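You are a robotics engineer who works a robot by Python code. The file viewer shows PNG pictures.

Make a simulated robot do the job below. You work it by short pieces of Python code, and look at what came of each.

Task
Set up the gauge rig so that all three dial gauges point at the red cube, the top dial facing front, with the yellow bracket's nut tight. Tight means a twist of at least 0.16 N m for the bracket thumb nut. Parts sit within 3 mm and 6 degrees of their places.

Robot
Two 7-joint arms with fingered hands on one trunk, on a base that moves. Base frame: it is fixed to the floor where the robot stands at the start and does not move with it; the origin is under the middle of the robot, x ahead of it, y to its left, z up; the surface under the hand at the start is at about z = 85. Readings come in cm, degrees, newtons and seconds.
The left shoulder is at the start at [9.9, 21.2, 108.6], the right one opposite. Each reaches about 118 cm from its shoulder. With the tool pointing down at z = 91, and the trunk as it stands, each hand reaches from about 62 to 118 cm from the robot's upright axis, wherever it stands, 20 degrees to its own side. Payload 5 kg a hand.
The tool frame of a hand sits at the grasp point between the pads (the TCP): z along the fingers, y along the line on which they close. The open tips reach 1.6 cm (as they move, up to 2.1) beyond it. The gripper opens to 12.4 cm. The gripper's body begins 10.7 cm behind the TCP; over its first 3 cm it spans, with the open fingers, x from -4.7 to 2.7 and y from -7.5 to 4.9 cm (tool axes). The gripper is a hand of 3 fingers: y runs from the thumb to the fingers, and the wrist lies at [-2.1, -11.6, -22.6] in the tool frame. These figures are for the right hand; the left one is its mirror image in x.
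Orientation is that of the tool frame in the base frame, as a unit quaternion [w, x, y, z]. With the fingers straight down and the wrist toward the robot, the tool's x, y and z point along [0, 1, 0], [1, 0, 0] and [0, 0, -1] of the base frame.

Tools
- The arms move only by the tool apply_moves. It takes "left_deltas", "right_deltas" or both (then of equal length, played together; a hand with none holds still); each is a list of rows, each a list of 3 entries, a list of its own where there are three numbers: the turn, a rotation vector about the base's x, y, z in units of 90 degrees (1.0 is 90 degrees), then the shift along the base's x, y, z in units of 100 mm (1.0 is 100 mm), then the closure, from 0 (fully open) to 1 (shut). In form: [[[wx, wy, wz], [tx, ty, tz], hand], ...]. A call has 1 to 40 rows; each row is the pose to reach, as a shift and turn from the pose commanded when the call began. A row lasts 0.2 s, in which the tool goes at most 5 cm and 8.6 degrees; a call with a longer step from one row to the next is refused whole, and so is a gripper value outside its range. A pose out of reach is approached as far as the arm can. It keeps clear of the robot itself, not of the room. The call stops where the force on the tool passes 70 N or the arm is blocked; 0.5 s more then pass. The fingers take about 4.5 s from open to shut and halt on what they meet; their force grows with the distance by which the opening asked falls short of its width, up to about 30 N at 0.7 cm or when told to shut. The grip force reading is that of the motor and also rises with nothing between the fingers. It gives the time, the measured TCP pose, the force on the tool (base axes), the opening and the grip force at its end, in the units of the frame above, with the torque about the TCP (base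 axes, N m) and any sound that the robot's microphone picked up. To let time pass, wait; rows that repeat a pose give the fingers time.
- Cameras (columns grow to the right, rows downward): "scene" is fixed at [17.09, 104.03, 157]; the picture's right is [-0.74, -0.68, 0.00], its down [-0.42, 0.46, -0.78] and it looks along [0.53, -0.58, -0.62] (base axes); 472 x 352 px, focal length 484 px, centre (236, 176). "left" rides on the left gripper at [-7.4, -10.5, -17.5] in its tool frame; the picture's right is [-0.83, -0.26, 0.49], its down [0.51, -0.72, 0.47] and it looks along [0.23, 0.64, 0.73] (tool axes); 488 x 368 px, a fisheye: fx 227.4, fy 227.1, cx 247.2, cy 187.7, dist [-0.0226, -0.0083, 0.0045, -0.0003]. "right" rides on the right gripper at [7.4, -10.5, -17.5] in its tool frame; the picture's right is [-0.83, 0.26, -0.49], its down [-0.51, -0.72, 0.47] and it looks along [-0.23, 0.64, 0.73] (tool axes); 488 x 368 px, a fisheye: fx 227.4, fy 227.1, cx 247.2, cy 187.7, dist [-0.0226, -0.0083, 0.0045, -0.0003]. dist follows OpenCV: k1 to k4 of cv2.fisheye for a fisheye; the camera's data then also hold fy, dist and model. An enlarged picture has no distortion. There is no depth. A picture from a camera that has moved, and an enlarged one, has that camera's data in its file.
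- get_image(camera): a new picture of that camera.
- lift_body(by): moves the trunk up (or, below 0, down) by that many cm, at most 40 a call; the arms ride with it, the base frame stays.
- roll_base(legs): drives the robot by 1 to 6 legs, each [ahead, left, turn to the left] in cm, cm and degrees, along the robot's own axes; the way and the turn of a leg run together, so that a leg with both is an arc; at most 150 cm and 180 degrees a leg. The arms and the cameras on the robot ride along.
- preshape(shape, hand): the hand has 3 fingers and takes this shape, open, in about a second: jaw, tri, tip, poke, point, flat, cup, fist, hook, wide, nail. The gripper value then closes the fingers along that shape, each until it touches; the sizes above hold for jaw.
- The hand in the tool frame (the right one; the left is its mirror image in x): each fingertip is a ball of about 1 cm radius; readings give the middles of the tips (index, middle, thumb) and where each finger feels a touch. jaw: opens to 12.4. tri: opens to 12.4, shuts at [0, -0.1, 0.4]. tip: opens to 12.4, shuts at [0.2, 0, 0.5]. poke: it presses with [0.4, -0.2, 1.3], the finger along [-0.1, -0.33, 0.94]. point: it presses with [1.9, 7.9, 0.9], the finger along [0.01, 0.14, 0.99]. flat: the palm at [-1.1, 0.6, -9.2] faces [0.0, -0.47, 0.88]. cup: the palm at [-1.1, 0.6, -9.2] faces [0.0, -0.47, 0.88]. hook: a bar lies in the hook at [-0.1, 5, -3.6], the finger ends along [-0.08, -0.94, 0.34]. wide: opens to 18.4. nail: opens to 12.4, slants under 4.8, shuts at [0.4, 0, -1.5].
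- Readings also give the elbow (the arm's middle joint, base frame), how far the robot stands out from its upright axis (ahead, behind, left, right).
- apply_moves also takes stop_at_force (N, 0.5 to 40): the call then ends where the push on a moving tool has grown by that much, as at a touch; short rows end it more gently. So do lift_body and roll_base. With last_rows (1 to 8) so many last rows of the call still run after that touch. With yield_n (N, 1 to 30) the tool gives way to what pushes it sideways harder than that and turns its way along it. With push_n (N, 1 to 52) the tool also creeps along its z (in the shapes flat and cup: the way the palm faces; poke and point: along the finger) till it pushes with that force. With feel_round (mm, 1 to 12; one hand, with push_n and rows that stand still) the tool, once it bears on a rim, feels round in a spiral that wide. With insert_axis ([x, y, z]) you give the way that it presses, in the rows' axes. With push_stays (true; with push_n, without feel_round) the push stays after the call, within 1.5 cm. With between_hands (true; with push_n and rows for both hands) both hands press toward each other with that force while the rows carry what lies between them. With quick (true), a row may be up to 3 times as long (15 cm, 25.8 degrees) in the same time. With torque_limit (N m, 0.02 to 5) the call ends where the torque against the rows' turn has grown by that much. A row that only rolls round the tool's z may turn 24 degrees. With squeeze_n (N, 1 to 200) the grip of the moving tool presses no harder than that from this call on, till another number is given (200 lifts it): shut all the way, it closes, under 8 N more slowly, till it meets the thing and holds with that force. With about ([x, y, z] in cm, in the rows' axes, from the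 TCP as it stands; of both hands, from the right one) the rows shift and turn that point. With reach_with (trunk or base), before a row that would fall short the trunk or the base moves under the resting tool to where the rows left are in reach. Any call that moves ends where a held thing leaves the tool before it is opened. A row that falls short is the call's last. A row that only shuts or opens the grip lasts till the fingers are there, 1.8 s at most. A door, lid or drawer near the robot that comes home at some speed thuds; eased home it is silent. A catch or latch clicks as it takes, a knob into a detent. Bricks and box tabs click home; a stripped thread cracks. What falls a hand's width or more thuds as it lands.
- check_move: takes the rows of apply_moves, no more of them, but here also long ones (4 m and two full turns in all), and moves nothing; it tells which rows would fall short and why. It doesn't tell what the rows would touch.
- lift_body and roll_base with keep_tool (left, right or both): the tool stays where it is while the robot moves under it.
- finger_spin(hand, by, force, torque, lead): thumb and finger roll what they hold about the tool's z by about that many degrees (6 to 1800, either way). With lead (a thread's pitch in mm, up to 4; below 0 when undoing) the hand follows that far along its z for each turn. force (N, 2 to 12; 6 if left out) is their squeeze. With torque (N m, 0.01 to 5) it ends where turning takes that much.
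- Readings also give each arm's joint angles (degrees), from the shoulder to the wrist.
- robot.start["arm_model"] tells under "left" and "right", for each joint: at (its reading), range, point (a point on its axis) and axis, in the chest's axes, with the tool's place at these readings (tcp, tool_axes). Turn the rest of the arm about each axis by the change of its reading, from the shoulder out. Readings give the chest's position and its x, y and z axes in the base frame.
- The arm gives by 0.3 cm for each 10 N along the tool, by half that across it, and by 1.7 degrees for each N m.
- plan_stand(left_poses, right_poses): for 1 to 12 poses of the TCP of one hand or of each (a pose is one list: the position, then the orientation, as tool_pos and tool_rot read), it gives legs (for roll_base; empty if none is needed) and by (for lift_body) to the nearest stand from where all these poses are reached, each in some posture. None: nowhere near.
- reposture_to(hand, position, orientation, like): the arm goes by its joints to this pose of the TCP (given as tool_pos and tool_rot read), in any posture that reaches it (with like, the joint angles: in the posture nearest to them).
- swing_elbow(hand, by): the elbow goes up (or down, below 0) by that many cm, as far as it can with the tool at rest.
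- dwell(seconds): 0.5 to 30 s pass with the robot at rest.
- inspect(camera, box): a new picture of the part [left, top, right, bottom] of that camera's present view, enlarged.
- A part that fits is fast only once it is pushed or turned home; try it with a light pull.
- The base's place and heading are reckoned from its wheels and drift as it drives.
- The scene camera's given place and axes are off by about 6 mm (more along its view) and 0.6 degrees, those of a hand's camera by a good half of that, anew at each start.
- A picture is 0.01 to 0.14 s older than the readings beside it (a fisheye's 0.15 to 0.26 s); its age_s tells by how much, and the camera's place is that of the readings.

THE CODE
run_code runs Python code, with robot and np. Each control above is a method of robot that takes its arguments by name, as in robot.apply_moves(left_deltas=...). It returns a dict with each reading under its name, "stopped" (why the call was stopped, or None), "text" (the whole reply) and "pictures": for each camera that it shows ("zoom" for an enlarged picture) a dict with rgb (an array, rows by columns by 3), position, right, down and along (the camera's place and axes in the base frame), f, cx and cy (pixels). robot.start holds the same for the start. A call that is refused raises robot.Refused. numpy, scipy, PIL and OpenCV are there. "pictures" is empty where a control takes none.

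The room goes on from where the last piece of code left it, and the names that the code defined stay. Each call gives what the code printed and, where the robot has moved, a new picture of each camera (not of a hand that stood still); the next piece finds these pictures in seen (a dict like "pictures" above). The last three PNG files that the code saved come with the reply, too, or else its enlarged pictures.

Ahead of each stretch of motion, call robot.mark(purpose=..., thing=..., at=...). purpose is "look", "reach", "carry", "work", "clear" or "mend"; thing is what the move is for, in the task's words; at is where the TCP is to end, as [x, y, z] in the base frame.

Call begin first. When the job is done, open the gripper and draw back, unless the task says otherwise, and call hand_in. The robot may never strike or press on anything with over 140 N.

Request:
begin()

```text
The code runs in /workdir/runs/start0.
clock: 0.0
left_tool_pos: [43.9, 51.02, 121.07]
left_tool_rot: [0.0, 0.707, 0.707, 0.001]
left_force: [1.0, 0.2, 0.9]
left_ft_torque: [0.0, -0.05, 0.02]
left_opening: 12.35
left_gripper_force: 0.1
left_shape: jaw
left_fingertips: [[-0.9, 7.14, 0.44], [1.57, 7.07, 0.55], [-0.07, -7.2, 0.16]]
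left_joint angles: [35.8, 85.5, 59.5, 119.7, 98.0, -110.8, 27.7]
left_elbow: [11.89, 69.12, 107.97]
right_tool_pos: [68.92, 8.72, 111.96]
right_tool_rot: [0.0, 0.707, 0.708, 0.0]
right_force: [0.0, -1.1, 0.5]
right_ft_torque: [-0.03, -0.03, 0.02]
right_opening: 12.36
right_gripper_force: 0.0
right_shape: jaw
right_fingertips: [[0.85, 7.08, 0.5], [-1.57, 7.16, 0.56], [0.02, -7.24, 0.15]]
right_joint angles: [128.7, 16.7, -59.4, 106.9, 61.0, -115.2, 74.6]
right_elbow: [56.54, -31.81, 112.46]
trunk travel left (down, up): [-27.4, 28.9]
robot x, y, heading: [0.31, 0.04, -0.2]
stands out: [78.4, 29.7, 77.0, 40.2]
chest position: [8.18, -0.03, 109.7]
chest axes: [[0.807, 0.0, -0.5906], [0.0, 1.0, 0.0], [0.5906, 0.0, 0.807]]
at 0 s; pictures: scene, right, left
```

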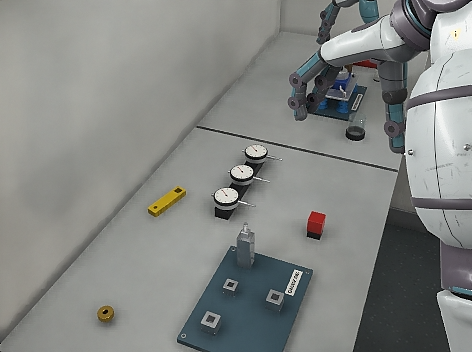

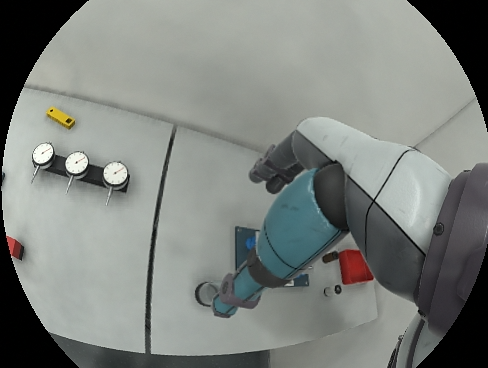

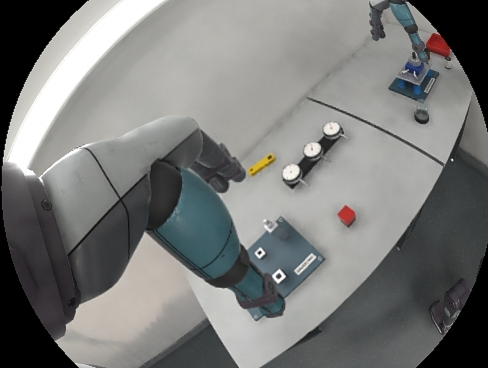

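```python
print(robot.start.keys())
print(robot.start['text'])
from PIL import Image
def Z(cam, box, name):
    r = robot.inspect(camera=cam, box=box)
    p = r['pictures']['zoom']
    Image.fromarray(p['rgb']).save(name+'.png')
    return p
z1=Z('scene',[170,210,330,352],'z1')
z2=Z('scene',[195,130,305,230],'z2')
z3=Z('scene',[135,175,200,225],'z3')
print({k:v for k,v in z1.items() if k!='rgb'}, z1['rgb'].shape)
print(robot.start['arm_model'])
```

```text
dict_keys(['stopped', 'text', 'clock', 'left_tool_pos', 'left_tool_rot', 'left_force', 'left_ft_torque', 'left_opening', 'left_gripper_force', 'left_shape', 'left_fingertips', 'left_joint angles', 'left_elbow', 'right_tool_pos', 'right_tool_rot', 'right_force', 'right_ft_torque', 'right_opening', 'right_gripper_force', 'right_shape', 'right_fingertips', 'right_joint angles', 'right_elbow', 'trunk travel left (down, up)', 'robot x, y, heading', 'stands out', 'chest position', 'chest axes', 'pictures', 'arm_model'])
clock: 0.0
left_tool_pos: [43.9, 51.02, 121.07]
left_tool_rot: [0.0, 0.707, 0.707, 0.001]
left_force: [1.0, 0.2, 0.9]
left_ft_torque: [0.0, -0.05, 0.02]
left_opening: 12.35
left_gripper_force: 0.1
left_shape: jaw
left_fingertips: [[-0.9, 7.14, 0.44], [1.57, 7.07, 0.55], [-0.07, -7.2, 0.16]]
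left_joint angles: [35.8, 85.5, 59.5, 119.7, 98.0, -110.8, 27.7]
left_elbow: [11.89, 69.12, 107.97]
right_tool_pos: [68.92, 8.72, 111.96]
right_tool_rot: [0.0, 0.707, 0.708, 0.0]
right_force: [0.0, -1.1, 0.5]
right_ft_torque: [-0.03, -0.03, 0.02]
right_opening: 12.36
right_gripper_force: 0.0
right_shape: jaw
right_fingertips: [[0.85, 7.08, 0.5], [-1.57, 7.16, 0.56], [0.02, -7.24, 0.15]]
right_joint angles: [128.7, 16.7, -59.4, 106.9, 61.0, -115.2, 74.6]
right_elbow: [56.54, -31.81, 112.46]
trunk travel left (down, up): [-27.4, 28.9]
robot x, y, heading: [0.31, 0.04, -0.2]
stands out: [78.4, 29.7, 77.0, 40.2]
chest position: [8.18, -0.03, 109.7]
chest axes: [[0.807, 0.0, -0.5906], [0.0, 1.0, 0.0], [0.5906, 0.0, 0.807]]
{'position': array([ 17.09, 104.03, 157.  ]), 'right': array([-0.7374, -0.6754,  0.    ]), 'down': array([-0.42  ,  0.4585, -0.7832]), 'along': array([ 0.529 , -0.5775, -0.6218]), 'f': 1198.7, 'cx': 201.3, 'cy': -84.3, 'age_s': 0.039} (352, 472, 3)
{'left': {'at': [35.76, 85.47, 59.5, 119.68, 98.02, -110.82, 27.7], 'range': [[-66.0, 170.0], [-23.0, 147.0], [-147.0, 147.0], [2.0, 144.0], [-164.0, 164.0], [-115.0, 115.0], [-172.0, 172.0]], 'point': [[2.0, 12.79, 0.0], [2.0, 21.17, 0.0], [2.66, 35.48, -0.92], [3.89, 69.11, 0.5], [2.44, 66.2, 14.71], [-0.59, 53.15, 41.59], [4.67, 53.15, 40.0]], 'axis': [[0.0, -1.0, 0.0], [0.8115, 0.0, 0.5843], [-0.0462, -0.9969, 0.0641], [0.9949, -0.0401, 0.0928], [0.101, 0.4345, -0.895], [-0.1344, -0.8854, -0.445], [-0.9573, 0.0, 0.2891]], 'slides': [False, False, False, False, False, False, False], 'tcp': [22.07, 51.02, 30.23], 'tool_axes': [[0.0, 1.0, 0.0], [0.807, 0.0, 0.5906], [0.5906, 0.0, -0.807]]}, 'right': {'at': [128.66, 16.66, -59.41, 106.88, 61.03, -115.17, 74.55], 'range': [[-66.0, 170.0], [-23.0, 147.0], [-147.0,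 147.0], [2.0, 144.0], [-164.0, 164.0], [-115.0, 115.0], [-172.0, 172.0]], 'point': [[2.0, -12.8, 0.0], [2.0, -21.17, 0.0], [12.74, -25.29, 8.59], [37.34, -31.93, 30.61], [35.01, -19.73, 38.25], [24.89, 6.47, 48.88], [30.16, 6.47, 47.29]], 'axis': [[0.0, -1.0, 0.0], [0.6247, 0.0, -0.7809], [0.7481, -0.2868, 0.5985], [-0.6517, -0.4876, 0.581], [-0.337, 0.8724, 0.3541], [0.2787, -0.2668, 0.9226], [0.9572, -0.0002, -0.2893]], 'slides': [False, False, False, False, False, False, False], 'tcp': [47.55, 8.6, 37.52], 'tool_axes': [[0.0003, 1.0, 0.0003], [0.8071, -0.0005, 0.5904], [0.5904, 0.0001, -0.8071]]}}
at 0 s; pictures: z1.png, z2.png, z3.png
```

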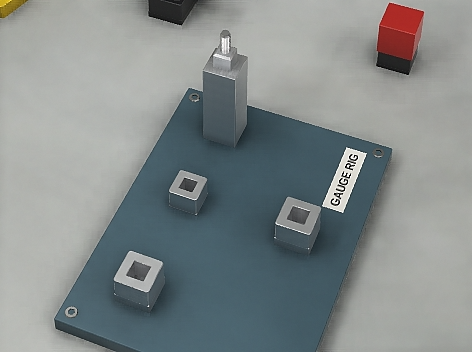

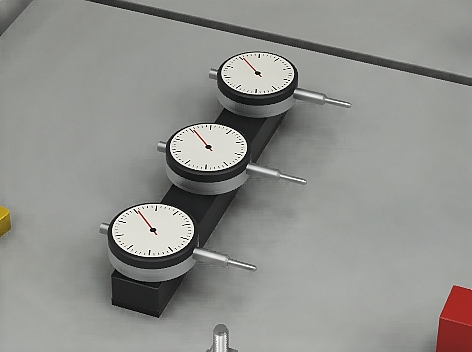

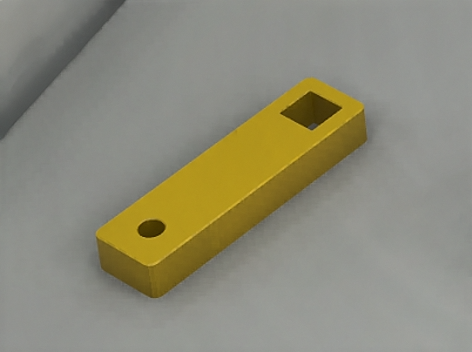

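```python
z4=Z('scene',[215,215,285,275],'z4')
z5=Z('scene',[80,290,135,335],'z5')
z6=Z('scene',[285,200,345,250],'z6')
```

```text
at 0 s; pictures: z4.png, z5.png, z6.png
```

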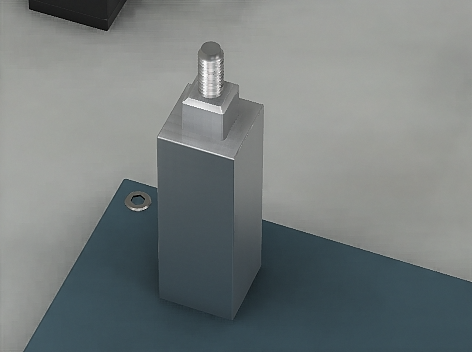

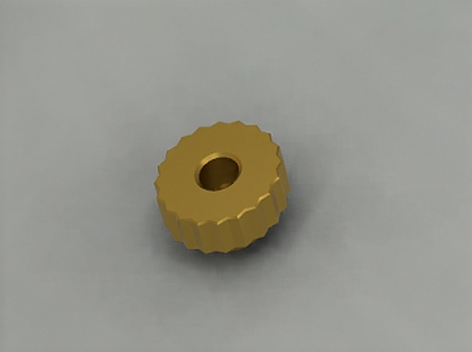

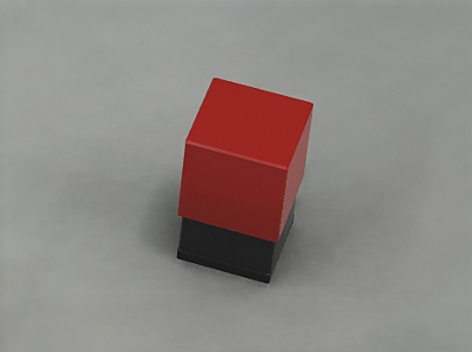

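```python
z7=Z('left',[235,195,345,305],'z7')
z8=Z('left',[240,110,360,200],'z8')
z9=Z('right',[15,95,145,215],'z9')
```

```text
at 0 s; pictures: z7.png, z8.png, z9.png
```

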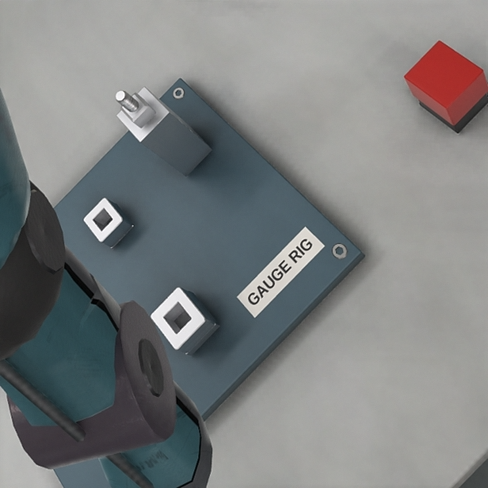

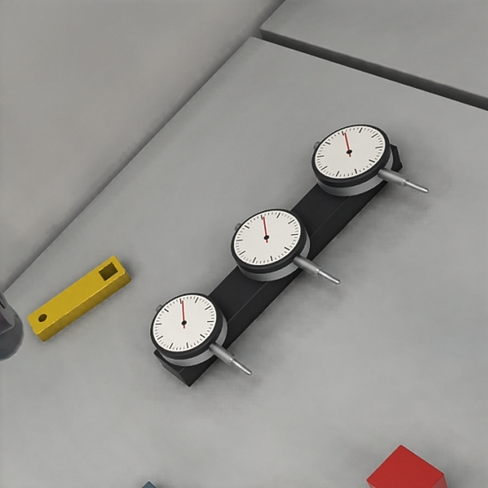

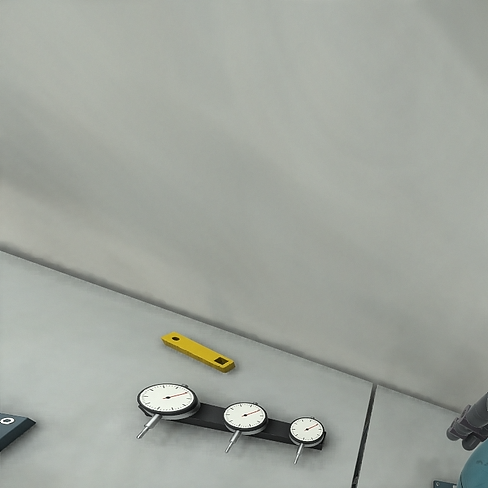

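```python
z10=Z('scene',[290,50,410,150],'z10')
z11=Z('left',[375,25,470,130],'z11')
z12=Z('left',[320,190,380,240],'z12')
```

```text
at 0 s; pictures: z10.png, z11.png, z12.png
```

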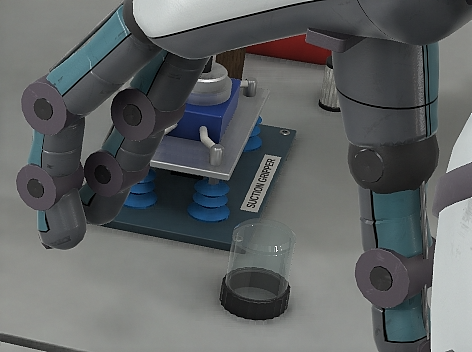

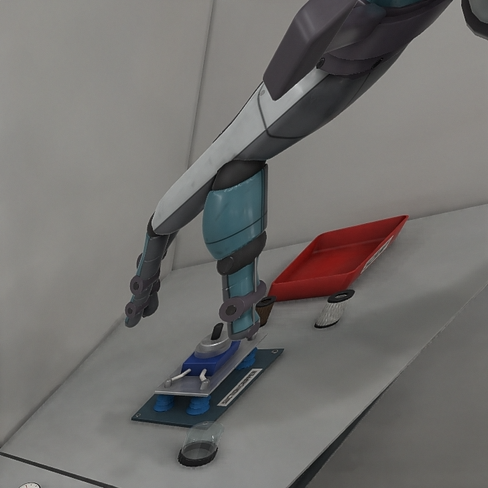

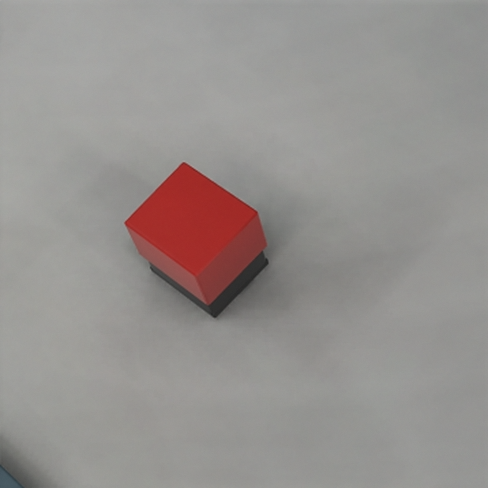

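```python
import cv2
from scipy.spatial.transform import Rotation as Rot
np.set_printoptions(precision=3, suppress=True, linewidth=150)
def ray(p,u,v):
    if 'dist' in p and p.get('dist') is not None:
        K=np.array([[p['f'],0,p['cx']],[0,p.get('fy',p['f']),p['cy']],[0,0,1.]])
        q=cv2.fisheye.undistortPoints(np.array([[[u,v]]],float),K,np.array(p['dist'],float))[0,0]
        x,y=q
    else:
        x=(u-p['cx'])/p['f']; y=(v-p['cy'])/p.get('fy',p['f'])
    d=np.array(p['right'])*x+np.array(p['down'])*y+np.array(p['along'])
    return np.array(p['position'],float), d/np.linalg.norm(d)
def onz(p,u,v,z):
    o,d=ray(p,u,v); return o+d*(z-o[2])/d[2]
def tri(*obs):
    A=np.zeros((3,3));b=np.zeros(3);R=[]
    for p,u,v in obs:
        o,d=ray(p,u,v);M=np.eye(3)-np.outer(d,d);A+=M;b+=M@o;R.append((M,o))
    X=np.linalg.solve(A,b)
    return X,[round(float(np.linalg.norm(M@(X-o))),2) for M,o in R]
def proj(p,X):
    X=np.atleast_2d(np.array(X,float))-np.array(p['position'])
    c=np.stack([X@np.array(p['right']),X@np.array(p['down']),X@np.array(p['along'])],1)
    if 'dist' in p and p.get('dist') is not None:
        r=np.hypot(c[:,0],c[:,1]);th=np.arctan2(r,c[:,2]);k=p['dist']
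        td=th*(1+k[0]*th**2+k[1]*th**4+k[2]*th**6+k[3]*th**8)
        s=td/np.maximum(r,1e-9)
        return np.stack([p['cx']+p['f']*c[:,0]*s,p['cy']+p.get('fy',p['f'])*c[:,1]*s],1)
    return np.stack([p['cx']+p['f']*c[:,0]/c[:,2],p['cy']+p.get('fy',p['f'])*c[:,1]/c[:,2]],1)
for n,p in [('z7',z7),('z8',z8),('z9',z9),('L',robot.start['pictures']['left'])]:
    print(n,{k:v for k,v in p.items() if k!='rgb'})
print('stud',tri((z1,226,33),(z7,121,96)))
print('screw a',tri((z1,194,97),(z7,178,93)))
print('screw b',tri((z1,378,153),(z7,339,251)))
print('sock c',tri((z1,188,184),(z7,103,218)))
print('sock f',tri((z1,298,213),(z7,178,318)))
print('g1',tri((z2,153,230),(z8,184,323),(z9,168,398)))
print('g2',tri((z2,208,147),(z8,266,237),(z9,245,416)))
print('g3',tri((z2,258,73),(z8,349,152),(z9,307,430)))
print('cube',tri((z6,215,78),(z12,184,163)),tri((z6,313,102),(z12,257,211)),tri((z6,288,167),(z12,198,275)),tri((z6,186,141),(z12,125,222)))
print('br hole',tri((z3,151,228),(z8,43,318),(z9,175,339)))
print('br sq',tri((z3,311,110),(z8,108,271),(z9,222,361)))
print('nut',onz(z5,218,170,87))
print('sock l',onz(z1,139,270,88.5))
```

```text
z7 {'position': array([ 33.42,  43.66, 138.51]), 'right': array([-0.263, -0.83 , -0.492]), 'down': array([-0.721,  0.508, -0.471]), 'along': array([ 0.641,  0.232, -0.732]), 'f': 828.3, 'cx': 54.3, 'cy': -27.0, 'age_s': 0.235}
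z8 {'position': array([ 33.42,  43.66, 138.51]), 'right': array([-0.263, -0.83 , -0.492]), 'down': array([-0.721,  0.508, -0.471]), 'along': array([ 0.641,  0.232, -0.732]), 'f': 805.0, 'cx': 26.4, 'cy': 379.0, 'age_s': 0.235}
z9 {'position': array([ 58.37,  15.87, 129.32]), 'right': array([ 0.261, -0.831,  0.492]), 'down': array([-0.723, -0.506, -0.471]), 'along': array([ 0.64 , -0.232, -0.733]), 'f': 207.4, 'cx': 444.6, 'cy': 444.6, 'age_s': 0.247}
L {'position': array([ 33.42,  43.66, 138.51]), 'right': array([-0.263, -0.83 , -0.492]), 'down': array([-0.721,  0.508, -0.471]), 'along': array([ 0.641,  0.232, -0.732]), 'f': 227.4, 'cx': 247.2, 'cy': 187.7, 'fy': 227.1, 'dist': array([-0.023, -0.008,  0.004, -0.   ]), 'model': 'fisheye', 'age_s': 0.235}
stud (array([59.12 , 55.828, 95.578]), [0.38, 0.38])
screw a (array([63.478, 54.723, 84.77 ]), [0.45, 0.45])
screw b (array([48.751, 49.517, 84.795]), [0.3, 0.3])
sock c (array([56.679, 62.719, 86.667]), [0.43, 0.43])
sock f (array([48.5  , 59.852, 87.464]), [0.26, 0.26])
g1 (array([72.639, 46.435, 88.989]), [0.67, 0.83, 0.43])
g2 (array([75.655, 37.912, 89.02 ]), [0.7, 0.9, 0.41])
g3 (array([78.671, 29.364, 89.022]), [0.7, 0.9, 0.4])
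cube (array([56.251, 37.954, 88.145]), [0.3, 0.3]) (array([53.448, 36.925, 88.193]), [0.28, 0.28]) (array([52.373, 39.762, 88.237]), [0.26, 0.26]) (array([55.259, 40.813, 88.206]), [0.3, 0.3])
br hole (array([83.834, 57.397, 86.098]), [0.79, 0.95, 0.49])
br sq (array([84.525, 50.137, 86.056]), [0.83, 0.92, 0.48])
nut [67.873 81.898 87.   ]
sock l [52.668 71.367 88.5  ]
at 0 s; pictures: none, as the robot has not moved
```

```python
from scipy.optimize import least_squares
AM=robot.start['arm_model']
def q2R(q): return Rot.from_quat([q[1],q[2],q[3],q[0]]).as_matrix()
def R2q(R):
    q=Rot.from_matrix(R).as_quat(); return [float(q[3]),float(q[0]),float(q[1]),float(q[2])]
CH=(np.array(robot.start['chest position']),np.array(robot.start['chest axes']).T)
def rod(a,t):
    K=np.array([[0,-a[2],a[1]],[a[2],0,-a[0]],[-a[1],a[0],0]])
    return np.eye(3)+np.sin(t)*K+(1-np.cos(t))*K@K
def fk(h,q,ch=None,pts=False):
    ch=ch or CH
    m=AM[h];R=np.eye(3);t=np.zeros(3);P=[]
    for i in range(7):
        a=np.array(m['axis'][i]);a=a/np.linalg.norm(a);p=np.array(m['point'][i])
        P.append(ch[0]+ch[1]@(R@p+t))
        Ri=rod(a,np.radians(q[i]-m['at'][i]));ti=p-Ri@p
        t=R@ti+t;R=R@Ri
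    pos=ch[0]+ch[1]@(R@np.array(m['tcp'])+t)
    Rt=ch[1]@R@np.array(m['tool_axes']).T
    return (pos,Rt,np.array(P)) if pts else (pos,Rt)
def Rz(a): return Rot.from_euler('z',a,degrees=True).as_matrix()
R0=np.array([[0,1,0],[1,0,0],[0,0,-1.]]).T
def Rdown(psi): return Rz(psi)@R0
def ik(h,pos,R,q0,ch=None,w=0.002,margin=2):
    rg=np.array(AM[h]['range']);lo=rg[:,0]+margin;hi=rg[:,1]-margin
    q0=np.clip(q0,lo+.01,hi-.01)
    def f(q):
        p,Rt=fk(h,q,ch)
        return np.r_[p-pos,Rot.from_matrix(Rt@R.T).as_rotvec()*40,w*(q-q0)]
    s=least_squares(f,q0,bounds=(lo,hi),max_nfev=60)
    return s.x,np.linalg.norm(s.fun[:6])
p,R,P=fk('left',AM['left']['at'],pts=True);print(p,R,P)
print('in tool',(P-p)@R)
S=robot.start['pictures']['scene']
print('table edge',onz(S,398,172,84),onz(S,354,350,84),'back',onz(S,196,126,84),onz(S,3,340,84))
q0=np.array(AM['left']['at'])
places={'cube':(54.3,38.9,87.5),'g1':(72.6,46.4,88.5),'g3':(78.7,29.4,88.5),'sf':(48.5,59.9,89),'sl':(53.8,70.9,89),'br':(84.2,53.8,86.5),'nut':(69,81,86.5),'post':(59.1,55.8,96)}
for n,X in places.items():
    out=[]
    for sgn in (1,-1):
        q=q0.copy()
        for psi in range(20,20+sgn*200,sgn*15):
            q,e=ik('left',np.array(X),Rdown(psi),q)
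            if e>0.2: break
            last=psi
        out.append(last)
    print(n,out)
```

```text
[ 43.844  50.99  121.061] [[ 0.  1.  0.]
 [ 1.  0.  0.]
 [ 0. -0. -1.]] [[  9.794  12.76  108.519]
 [  9.794  21.14  108.519]
 [  9.783  35.45  107.387]
 [ 11.615  69.08  107.806]
 [ 18.837  66.17  120.13 ]
 [ 32.267  53.12  143.612]
 [ 35.573  53.12  139.222]]
in tool [[-38.23  -34.052  12.543]
 [-29.85  -34.052  12.543]
 [-15.54  -34.063  13.675]
 [ 18.09  -32.232  13.256]
 [ 15.18  -25.009   0.931]
 [  2.13  -11.578 -22.552]
 [  2.13   -8.272 -18.162]]
table edge [50.955  8.225 84.   ] [33.082 57.388 84.   ] back [102.588  27.221  84.   ] [78.117 96.083 84.   ]
Traceback (most recent call last):
  File "code6", line 47, in <module>
    out.append(last)
               ^^^^
NameError: name 'last' is not defined
at 0 s; pictures: none, as the robot has not moved
```

```python
import time
rng=np.random.default_rng(0)
def fkJ(h,q,ch=None):
    ch=ch or CH
    m=AM[h];R=np.eye(3);t=np.zeros(3);P=[];A=[]
    for i in range(7):
        a=np.array(m['axis'][i]);a=a/np.linalg.norm(a);p=np.array(m['point'][i])
        P.append(ch[0]+ch[1]@(R@p+t));A.append(ch[1]@R@a)
        Ri=rod(a,np.radians(q[i]-m['at'][i]));ti=p-Ri@p
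        t=R@ti+t;R=R@Ri
    pos=ch[0]+ch[1]@(R@np.array(m['tcp'])+t)
    Rt=ch[1]@R@np.array(m['tool_axes']).T
    P=np.array(P);A=np.array(A)
    J=np.vstack([np.cross(A,pos-P).T,40*A.T])
    return pos,Rt,J,P
def ik(h,pos,R,q0,ch=None,margin=1,n=60):
    rg=np.array(AM[h]['range']);lo=rg[:,0]+margin;hi=rg[:,1]-margin
    q=np.clip(np.array(q0,float),lo,hi)
    for it in range(n):
        p,Rt,J,P=fkJ(h,q,ch)
        e=np.r_[pos-p,40*Rot.from_matrix(R@Rt.T).as_rotvec()]
        if np.linalg.norm(e)<0.02: break
        free=np.ones(7,bool)
        for k in range(3):
            Jf=J*free
            dq=np.degrees(Jf.T@np.linalg.solve(Jf@Jf.T+4*np.eye(6),e))
            bad=((q<=lo+1e-6)&(dq<0))|((q>=hi-1e-6)&(dq>0))
            if not bad.any():break
            free&=~bad
        dq*=min(1,20/max(abs(dq).max(),1e-9))
        q=np.clip(q+dq,lo,hi)
    return q,np.linalg.norm(e)
def anyik(h,X,R,ch=None,n=8):
    rg=np.array(AM[h]['range']);out=[]
    for k in range(n):
        q,e=ik(h,np.array(X,float),R,AM[h]['at'] if k==0 else rng.uniform(rg[:,0],rg[:,1]),ch,n=40)
        if e<0.1: return q
    return None
t=time.time()
for n,X in places.items():
    print(n,[psi for psi in range(-160,200,30) if anyik('left',X,Rdown(psi),n=5) is not None],round(time.time()-t))
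```

```text
cube [-160, -130, -100, -70, -40, -10, 20, 50, 80, 110, 140, 170] 0
g1 [-160, -130, -100, -70, -40, -10, 20, 50, 80, 110, 140, 170] 0
g3 [-160, -130, -100, -70, -40, -10, 20, 50, 80, 110, 170] 0
sf [-160, -130, -100, -70, -40, -10, 20, 50, 80, 110, 140, 170] 0
sl [-160, -130, -100, -70, -40, -10, 20, 50, 80, 140, 170] 0
br [-100, -70, -40, -10, 20, 50, 80, 110, 140] 1
nut [-70, -40, -10, 20, 50, 80, 110, 140, 170] 1
post [-160, -130, -100, -70, -40, -10, 20, 50, 80, 110, 140, 170] 1
at 0 s; pictures: none, as the robot has not moved
```

```python
ST=dict(robot.start)
def cur(h):
    return np.array(ST[h+'_tool_pos'],float), q2R(ST[h+'_tool_rot'])
CMD={h:cur(h) for h in ('left','right')}
def row(h,p,R,g):
    p0,Rc=CMD[h]
    return [(Rot.from_matrix(R@Rc.T).as_rotvec()/(np.pi/2)).tolist(),((np.array(p)-p0)/10).tolist(),float(g)]
def chk(h,poses):
    r=robot.check_move(**{h+'_deltas':[row(h,p,R,0) for p,R in poses]})
    return r
r=chk('left',[((54.3,38.9,100),Rdown(19.5)),((54.3,38.9,87.5),Rdown(19.5))]);print(r)
for n,X in places.items():
    print(n)
    for psi0 in (-70,20,110):
        sols=[]
        rg=np.array(AM['left']['range'])
        for k in range(12):
            q,e=ik('left',np.array(X,float),Rdown(psi0),AM['left']['at'] if k==0 else rng.uniform(rg[:,0],rg[:,1]))
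            if e<0.1: sols.append((k,q))
        print('  ',psi0,[(k,np.round(q).astype(int).tolist()) for k,q in sols[:3]])
```

```text
{'stopped': None, 'text': 'every row is in reach\nleft fingertips at the last pose, as now bent (base frame): [[61.4, 40.4, 87.1], [60.5, 42.8, 87.0], [47.6, 36.5, 87.3]]', 'every row is in reach': '', 'left fingertips at the last pose, as now bent (base frame)': [[61.4, 40.4, 87.1], [60.5, 42.8, 87.0], [47.6, 36.5, 87.3]], 'pictures': {}}
cube
   -70 [(0, [34, 79, 12, 121, 109, -75, -41]), (1, [140, 92, -102, 121, 117, -65, -46]), (2, [19, 146, -22, 121, 22, 39, 59])]
   20 [(0, [19, 86, 21, 143, 56, -84, 71]), (2, [143, 91, -104, 143, 57, -80, 74]), (5, [-20, 88, 60, 143, -123, 81, -107])]
   110 [(0, [-10, 122, 40, 128, 94, -105, 168]), (3, [75, -22, 23, 128, -90, -114, 29]), (4, [-10, 122, 40, 128, 94, -105, 168])]
g1
   -70 [(0, [-9, 116, 30, 88, 147, -58, -74]), (2, [-5, 120, 23, 88, 153, -56, -78]), (3, [-1, 146, -11, 88, 22, 55, 67])]
   20 [(0, [4, 114, 22, 114, 68, -53, 71]), (5, [158, -21, 123, 114, -69, -48, -84]), (6, [73, 65, -21, 114, 49, -90, 47])]
   110 [(0, [-18, 131, 41, 97, 91, -99, 147]), (1, [150, 55, -120, 97, -98, 110, -34]), (2, [96, -21, 43, 97, -91, -100, 44])]
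g3
   -70 [(0, [-22, 127, 47, 91, 141, -49, -59]), (1, [-24, 126, 49, 91, 140, -50, -58]), (4, [148, -22, 119, 91, -84, -96, -133])]
   20 [(0, [-10, 135, 35, 112, 69, -54, 90]), (2, [80, -14, 20, 112, -29, -108, -13]), (6, [90, 47, -38, 112, -141, 102, -123])]
   110 [(0, [-30, 146, 56, 88, 96, -106, 155]), (1, [-37, 143, 68, 88, -91, 113, -24]), (4, [144, 37, -113, 88, -90, 112, -24])]
sf
   -70 [(0, [30, 61, 40, 104, 103, -110, -58]), (1, [86, 107, -57, 104, 136, -72, -79]), (3, [169, 106, -119, 104, -63, 90, 115])]
   20 [(0, [23, 50, 50, 130, 55, -103, 20]), (2, [111, -4, 75, 130, 134, 114, 93]), (3, [38, 146, -47, 130, -163, 6, -56])]
   110 [(7, [31, 127, -16, 125, -92, 82, -36]), (8, [81, -2, 42, 125, -74, -110, 15]), (11, [159, -18, 118, 125, 48, 26, -146])]
sl
   -70 [(0, [35, 74, 26, 81, 107, -105, -74]), (1, [-9, 84, 54, 81, 122, -92, -80]), (2, [12, 134, -37, 81, 16, 71, 50])]
   20 [(0, [26, 56, 47, 111, 55, -94, 11]), (1, [130, 3, 89, 111, -57, -92, -94]), (2, [38, 136, -45, 111, -57, 8, -168])]
   110 [(5, [34, 111, -11, 108, -103, 93, -52]), (8, [46, 96, -11, 108, -115, 109, -57]), (9, [16, 145, -26, 108, -78, 56, -51])]
br
   -70 [(0, [-31, 128, 42, 55, 158, -70, -88]), (1, [-44, 123, 72, 55, 137, -76, -80]), (2, [-22, 146, -3, 55, 23, 71, 70])]
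   20 [(0, [-11, 123, 27, 91, 81, -40, 57]), (1, [77, 40, -3, 91, 28, -95, 18]), (2, [83, 12, 26, 91, -6, -101, -13])]
   110 [(0, [-28, 139, 42, 71, 91, -93, 130]), (1, [-27, 139, 41, 71, -88, 93, -50]), (2, [95, 3, 24, 71, -63, -112, 61])]
nut
   -70 [(0, [-39, 121, 39, 23, 163, -97, -112]), (1, [-39, 121, 39, 23, 163, -97, -112]), (2, [130, 40, 101, 23, -75, -112, -128])]
   20 [(0, [49, 82, -3, 80, 73, -63, 12]), (1, [103, 89, -65, 80, 81, -55, 14]), (2, [107, 16, 69, 80, -32, -94, -60])]
   110 [(0, [-11, 117, 25, 74, 80, -85, 114]), (1, [89, 23, 34, 74, -51, -105, 46]), (3, [162, 67, -143, 74, -107, 90, -68])]
post
   -70 [(0, [28, 92, 19, 96, 126, -83, -62]), (2, [40, 101, -2, 96, -45, 75, 111]), (3, [37, 109, -7, 96, 144, -70, -76])]
   20 [(0, [23, 76, 37, 122, 65, -89, 40]), (1, [169, 98, -115, 122, 69, -81, 44]), (3, [147, 97, -95, 122, -110, 78, -135])]
   110 [(0, [7, 112, 29, 113, 84, -110, 140]), (1, [18, 133, 4, 113, 98, -87, 139]), (2, [166, -21, 123, 113, -157, -39, 61])]
at 0 s; pictures: scene
```

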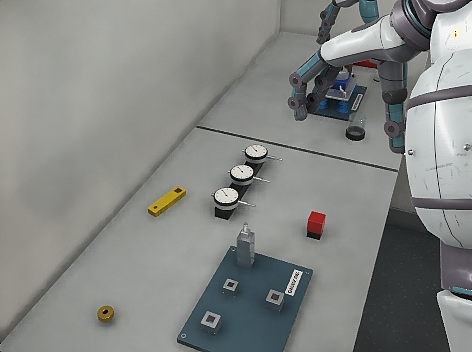

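```python
from PIL import ImageDraw
def full(cam): return robot.get_image(camera=cam)['pictures'][cam]
def zoom_at(cam,X,half,fp=None):
    fp=fp or full(cam)
    X=np.array(X,float)
    o=np.array(fp['position']);d=X-o;d/=np.linalg.norm(d)
    a=np.cross(d,[0.1,0.2,1]);a/=np.linalg.norm(a);b=np.cross(d,a)
    uv=proj(fp,[X+half*(np.cos(t)*a+np.sin(t)*b) for t in np.linspace(0,6.28,16)])
    H,W=fp['rgb'].shape[:2]
    box=[max(0,int(uv[:,0].min())),max(0,int(uv[:,1].min())),min(W,int(uv[:,0].max())+1),min(H,int(uv[:,1].max())+1)]
    if box[2]-box[0]<6 or box[3]-box[1]<6: return None
    p=robot.inspect(camera=cam,box=box)['pictures']['zoom'];p['cam']=cam;p['box']=box
    return p
def mosaic(ims,name,cols=2,scale=1):
    ims=[Image.fromarray(i['rgb']) if isinstance(i,dict) else i for i in ims]
    w=max(i.width for i in ims);h=max(i.height for i in ims)
    w=500 if w<=500 else w; h=500 if 400<h<=500 else (400 if h<=400 else h)
    M=Image.new('RGB',(w*cols,h*((len(ims)+cols-1)//cols)))
    for k,i in enumerate(ims): M.paste(i,(w*(k%cols),h*(k//cols)))
    M.save(name+'.png')
T={'sc':((56.7,62.7,86),2.8),'sf':((48.5,59.9,86.5),3),'sl':((53.6,70.9,86.5),3),'post':((59.1,55.8,93.5),3.2),'cube':((54.3,38.9,86.8),4),
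   'g1':((72,46.2,88),5.5),'g2':((75,37.7,88),5.5),'g3':((78,29.2,88),5.5),'br':((84.2,53.8,85.5),6),'nut':((69.8,81,85),3),'label':((49.2,53.5,84.8),5),'sa':((63.5,54.7,84.8),3),'sd':((55,77.5,84.8),3)}
V={}
for cam in ('scene','left','right'):
    fp=full(cam)
    for n,(X,hf) in T.items():
        if cam=='right' and n not in('g1','g2','g3','br','cube'):continue
        if cam=='left' and n in('sl','nut','sd'):continue
        try:
            p=zoom_at(cam,X,hf,fp)
        except robot.Refused as e:
            print(cam,n,e);continue
        if p: V[(cam,0,n)]=p;print(cam,n,p['box'],p['f'],p['rgb'].shape)
mosaic([V['scene',0,n] for n in('sc','sf','sl','post')],'a')
mosaic([V['left',0,n] for n in('sc','sf','label','post')],'b')
mosaic([V['right',0,n] for n in('g1','g3','br','cube')],'c')
```

```text
scene sc [213, 269, 245, 301] 5319.1 (352, 472, 3)
scene sf [256, 281, 291, 316] 4863.2 (352, 472, 3)
scene sl [191, 303, 227, 340] 4600.3 (352, 472, 3)
scene post [227, 212, 262, 248] 4728.1 (352, 472, 3)
scene cube [296, 202, 335, 241] 4364.4 (352, 472, 3)
scene g1 [204, 171, 255, 222] 3337.5 (352, 472, 3)
scene g2 [221, 149, 269, 197] 3546.1 (352, 472, 3)
scene g3 [236, 129, 282, 175] 3700.3 (352, 472, 3)
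scene br [140, 170, 194, 224] 3152.1 (352, 472, 3)
scene nut [87, 291, 122, 327] 4728.1 (352, 472, 3)
scene label [264, 254, 318, 310] 3039.5 (352, 472, 3)
scene sa [216, 232, 247, 263] 5490.7 (352, 472, 3)
scene sd [157, 328, 194, 352] 6168.6 (352, 472, 3)
left sc [251, 244, 273, 265] 1820.5 (488, 488, 3)
left sf [268, 266, 294, 290] 1820.5 (488, 488, 3)
left post [256, 211, 284, 240] 1820.5 (488, 488, 3)
left cube [331, 199, 364, 233] 1820.5 (488, 488, 3)
left g1 [273, 158, 313, 198] 1820.5 (488, 488, 3)
left g2 [294, 136, 333, 175] 1820.5 (488, 488, 3)
left g3 [314, 116, 351, 153] 1820.5 (488, 488, 3)
left br [242, 149, 279, 187] 1820.5 (488, 488, 3)
left label [285, 245, 326, 285] 1820.5 (488, 488, 3)
left sa [270, 210, 293, 233] 1820.5 (488, 488, 3)
right cube [1, 228, 37, 272] 260.6 (488, 488, 3)
right g1 [22, 133, 66, 187] 759.9 (488, 488, 3)
right g2 [53, 142, 102, 197] 1051.1 (488, 488, 3)
right g3 [90, 153, 141, 208] 1415.9 (488, 488, 3)
right br [40, 94, 82, 142] 829.1 (488, 488, 3)
at 0 s; pictures: a.png, b.png, c.png
```

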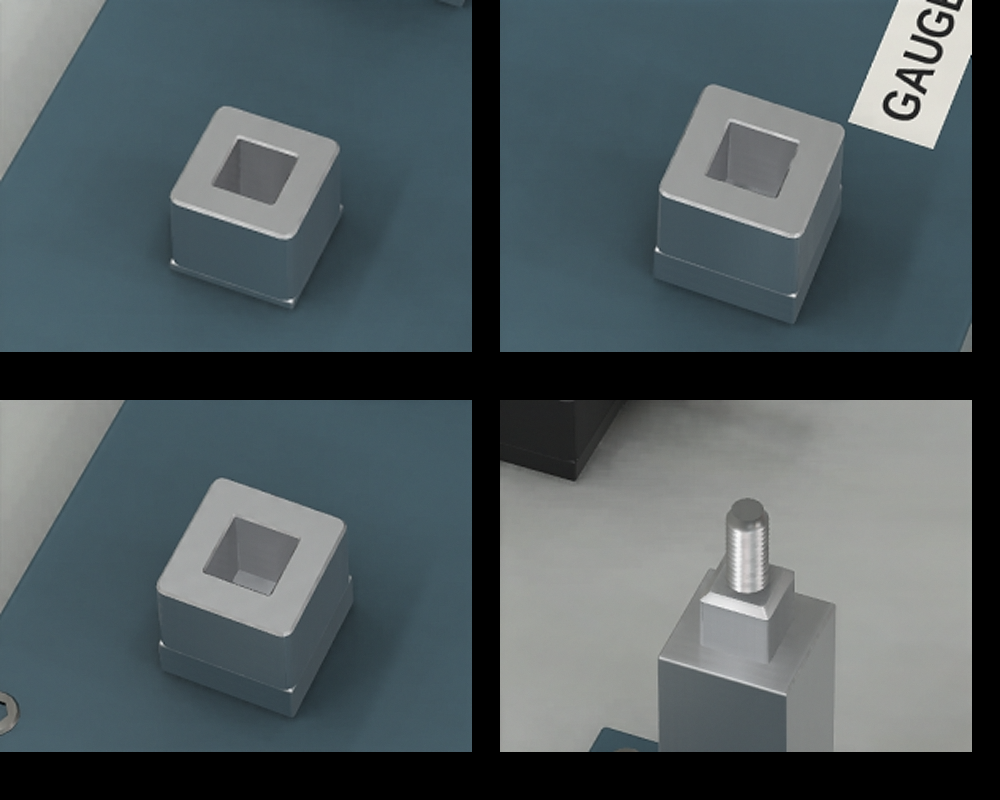

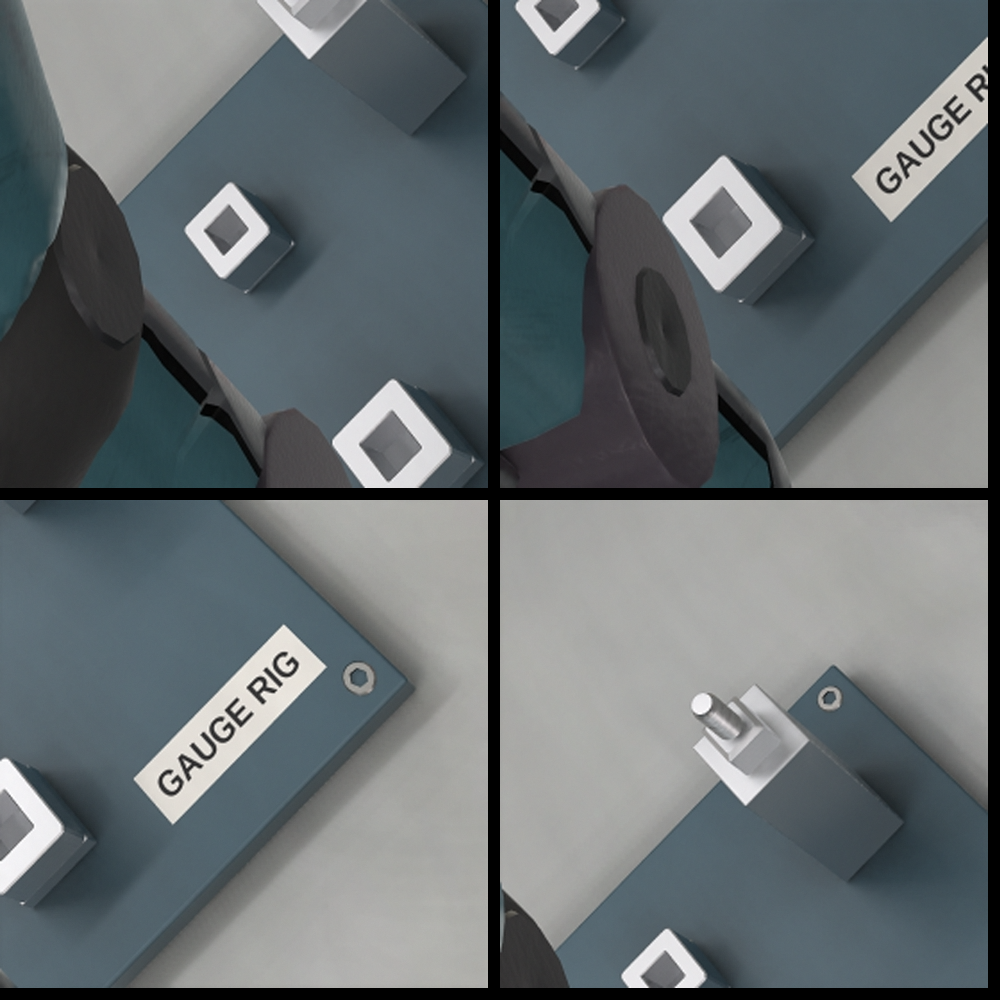

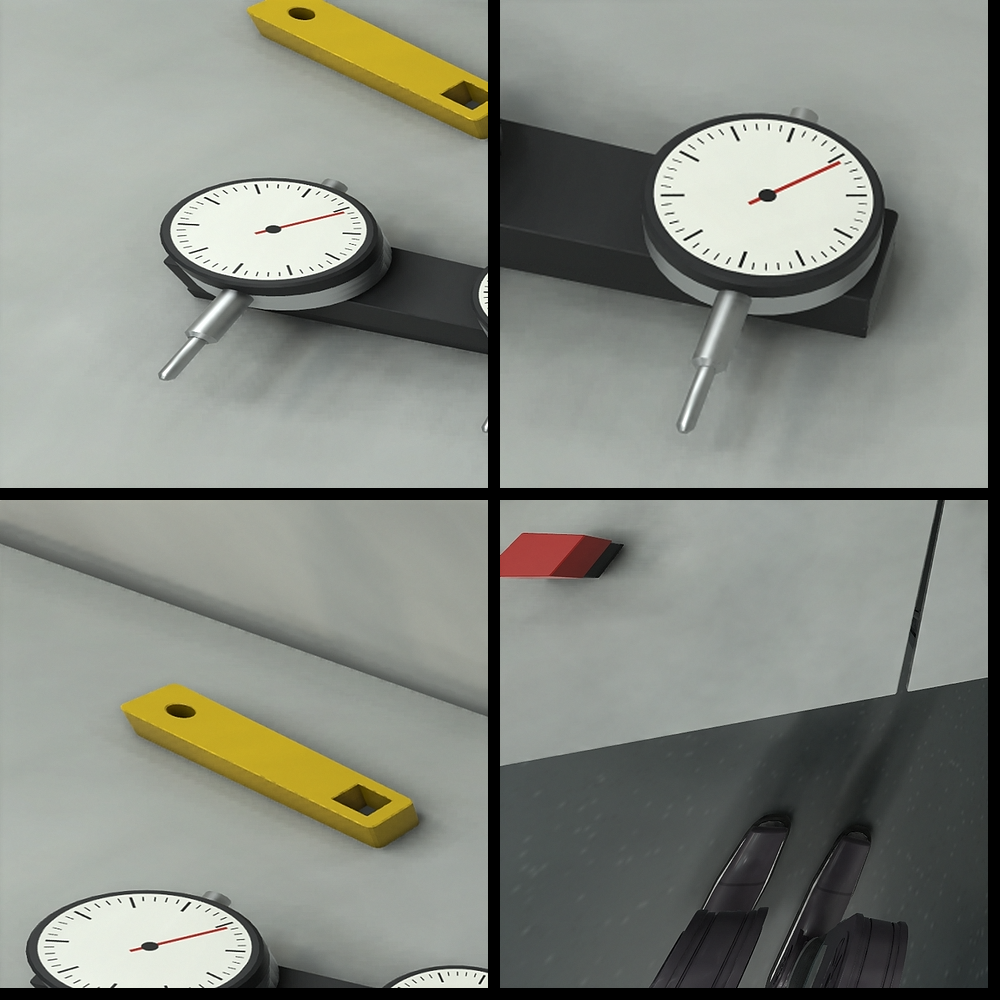

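```python
mosaic([V['scene',0,n] for n in('g1','g2','g3','br')],'a')
mosaic([V['left',0,n] for n in('g1','g2','g3','br')],'b')
mosaic([V['scene',0,'cube'],V['left',0,'cube'],V['scene',0,'label'],V['scene',0,'nut']],'c')
```

```text
at 0 s; pictures: a.png, b.png, c.png
```

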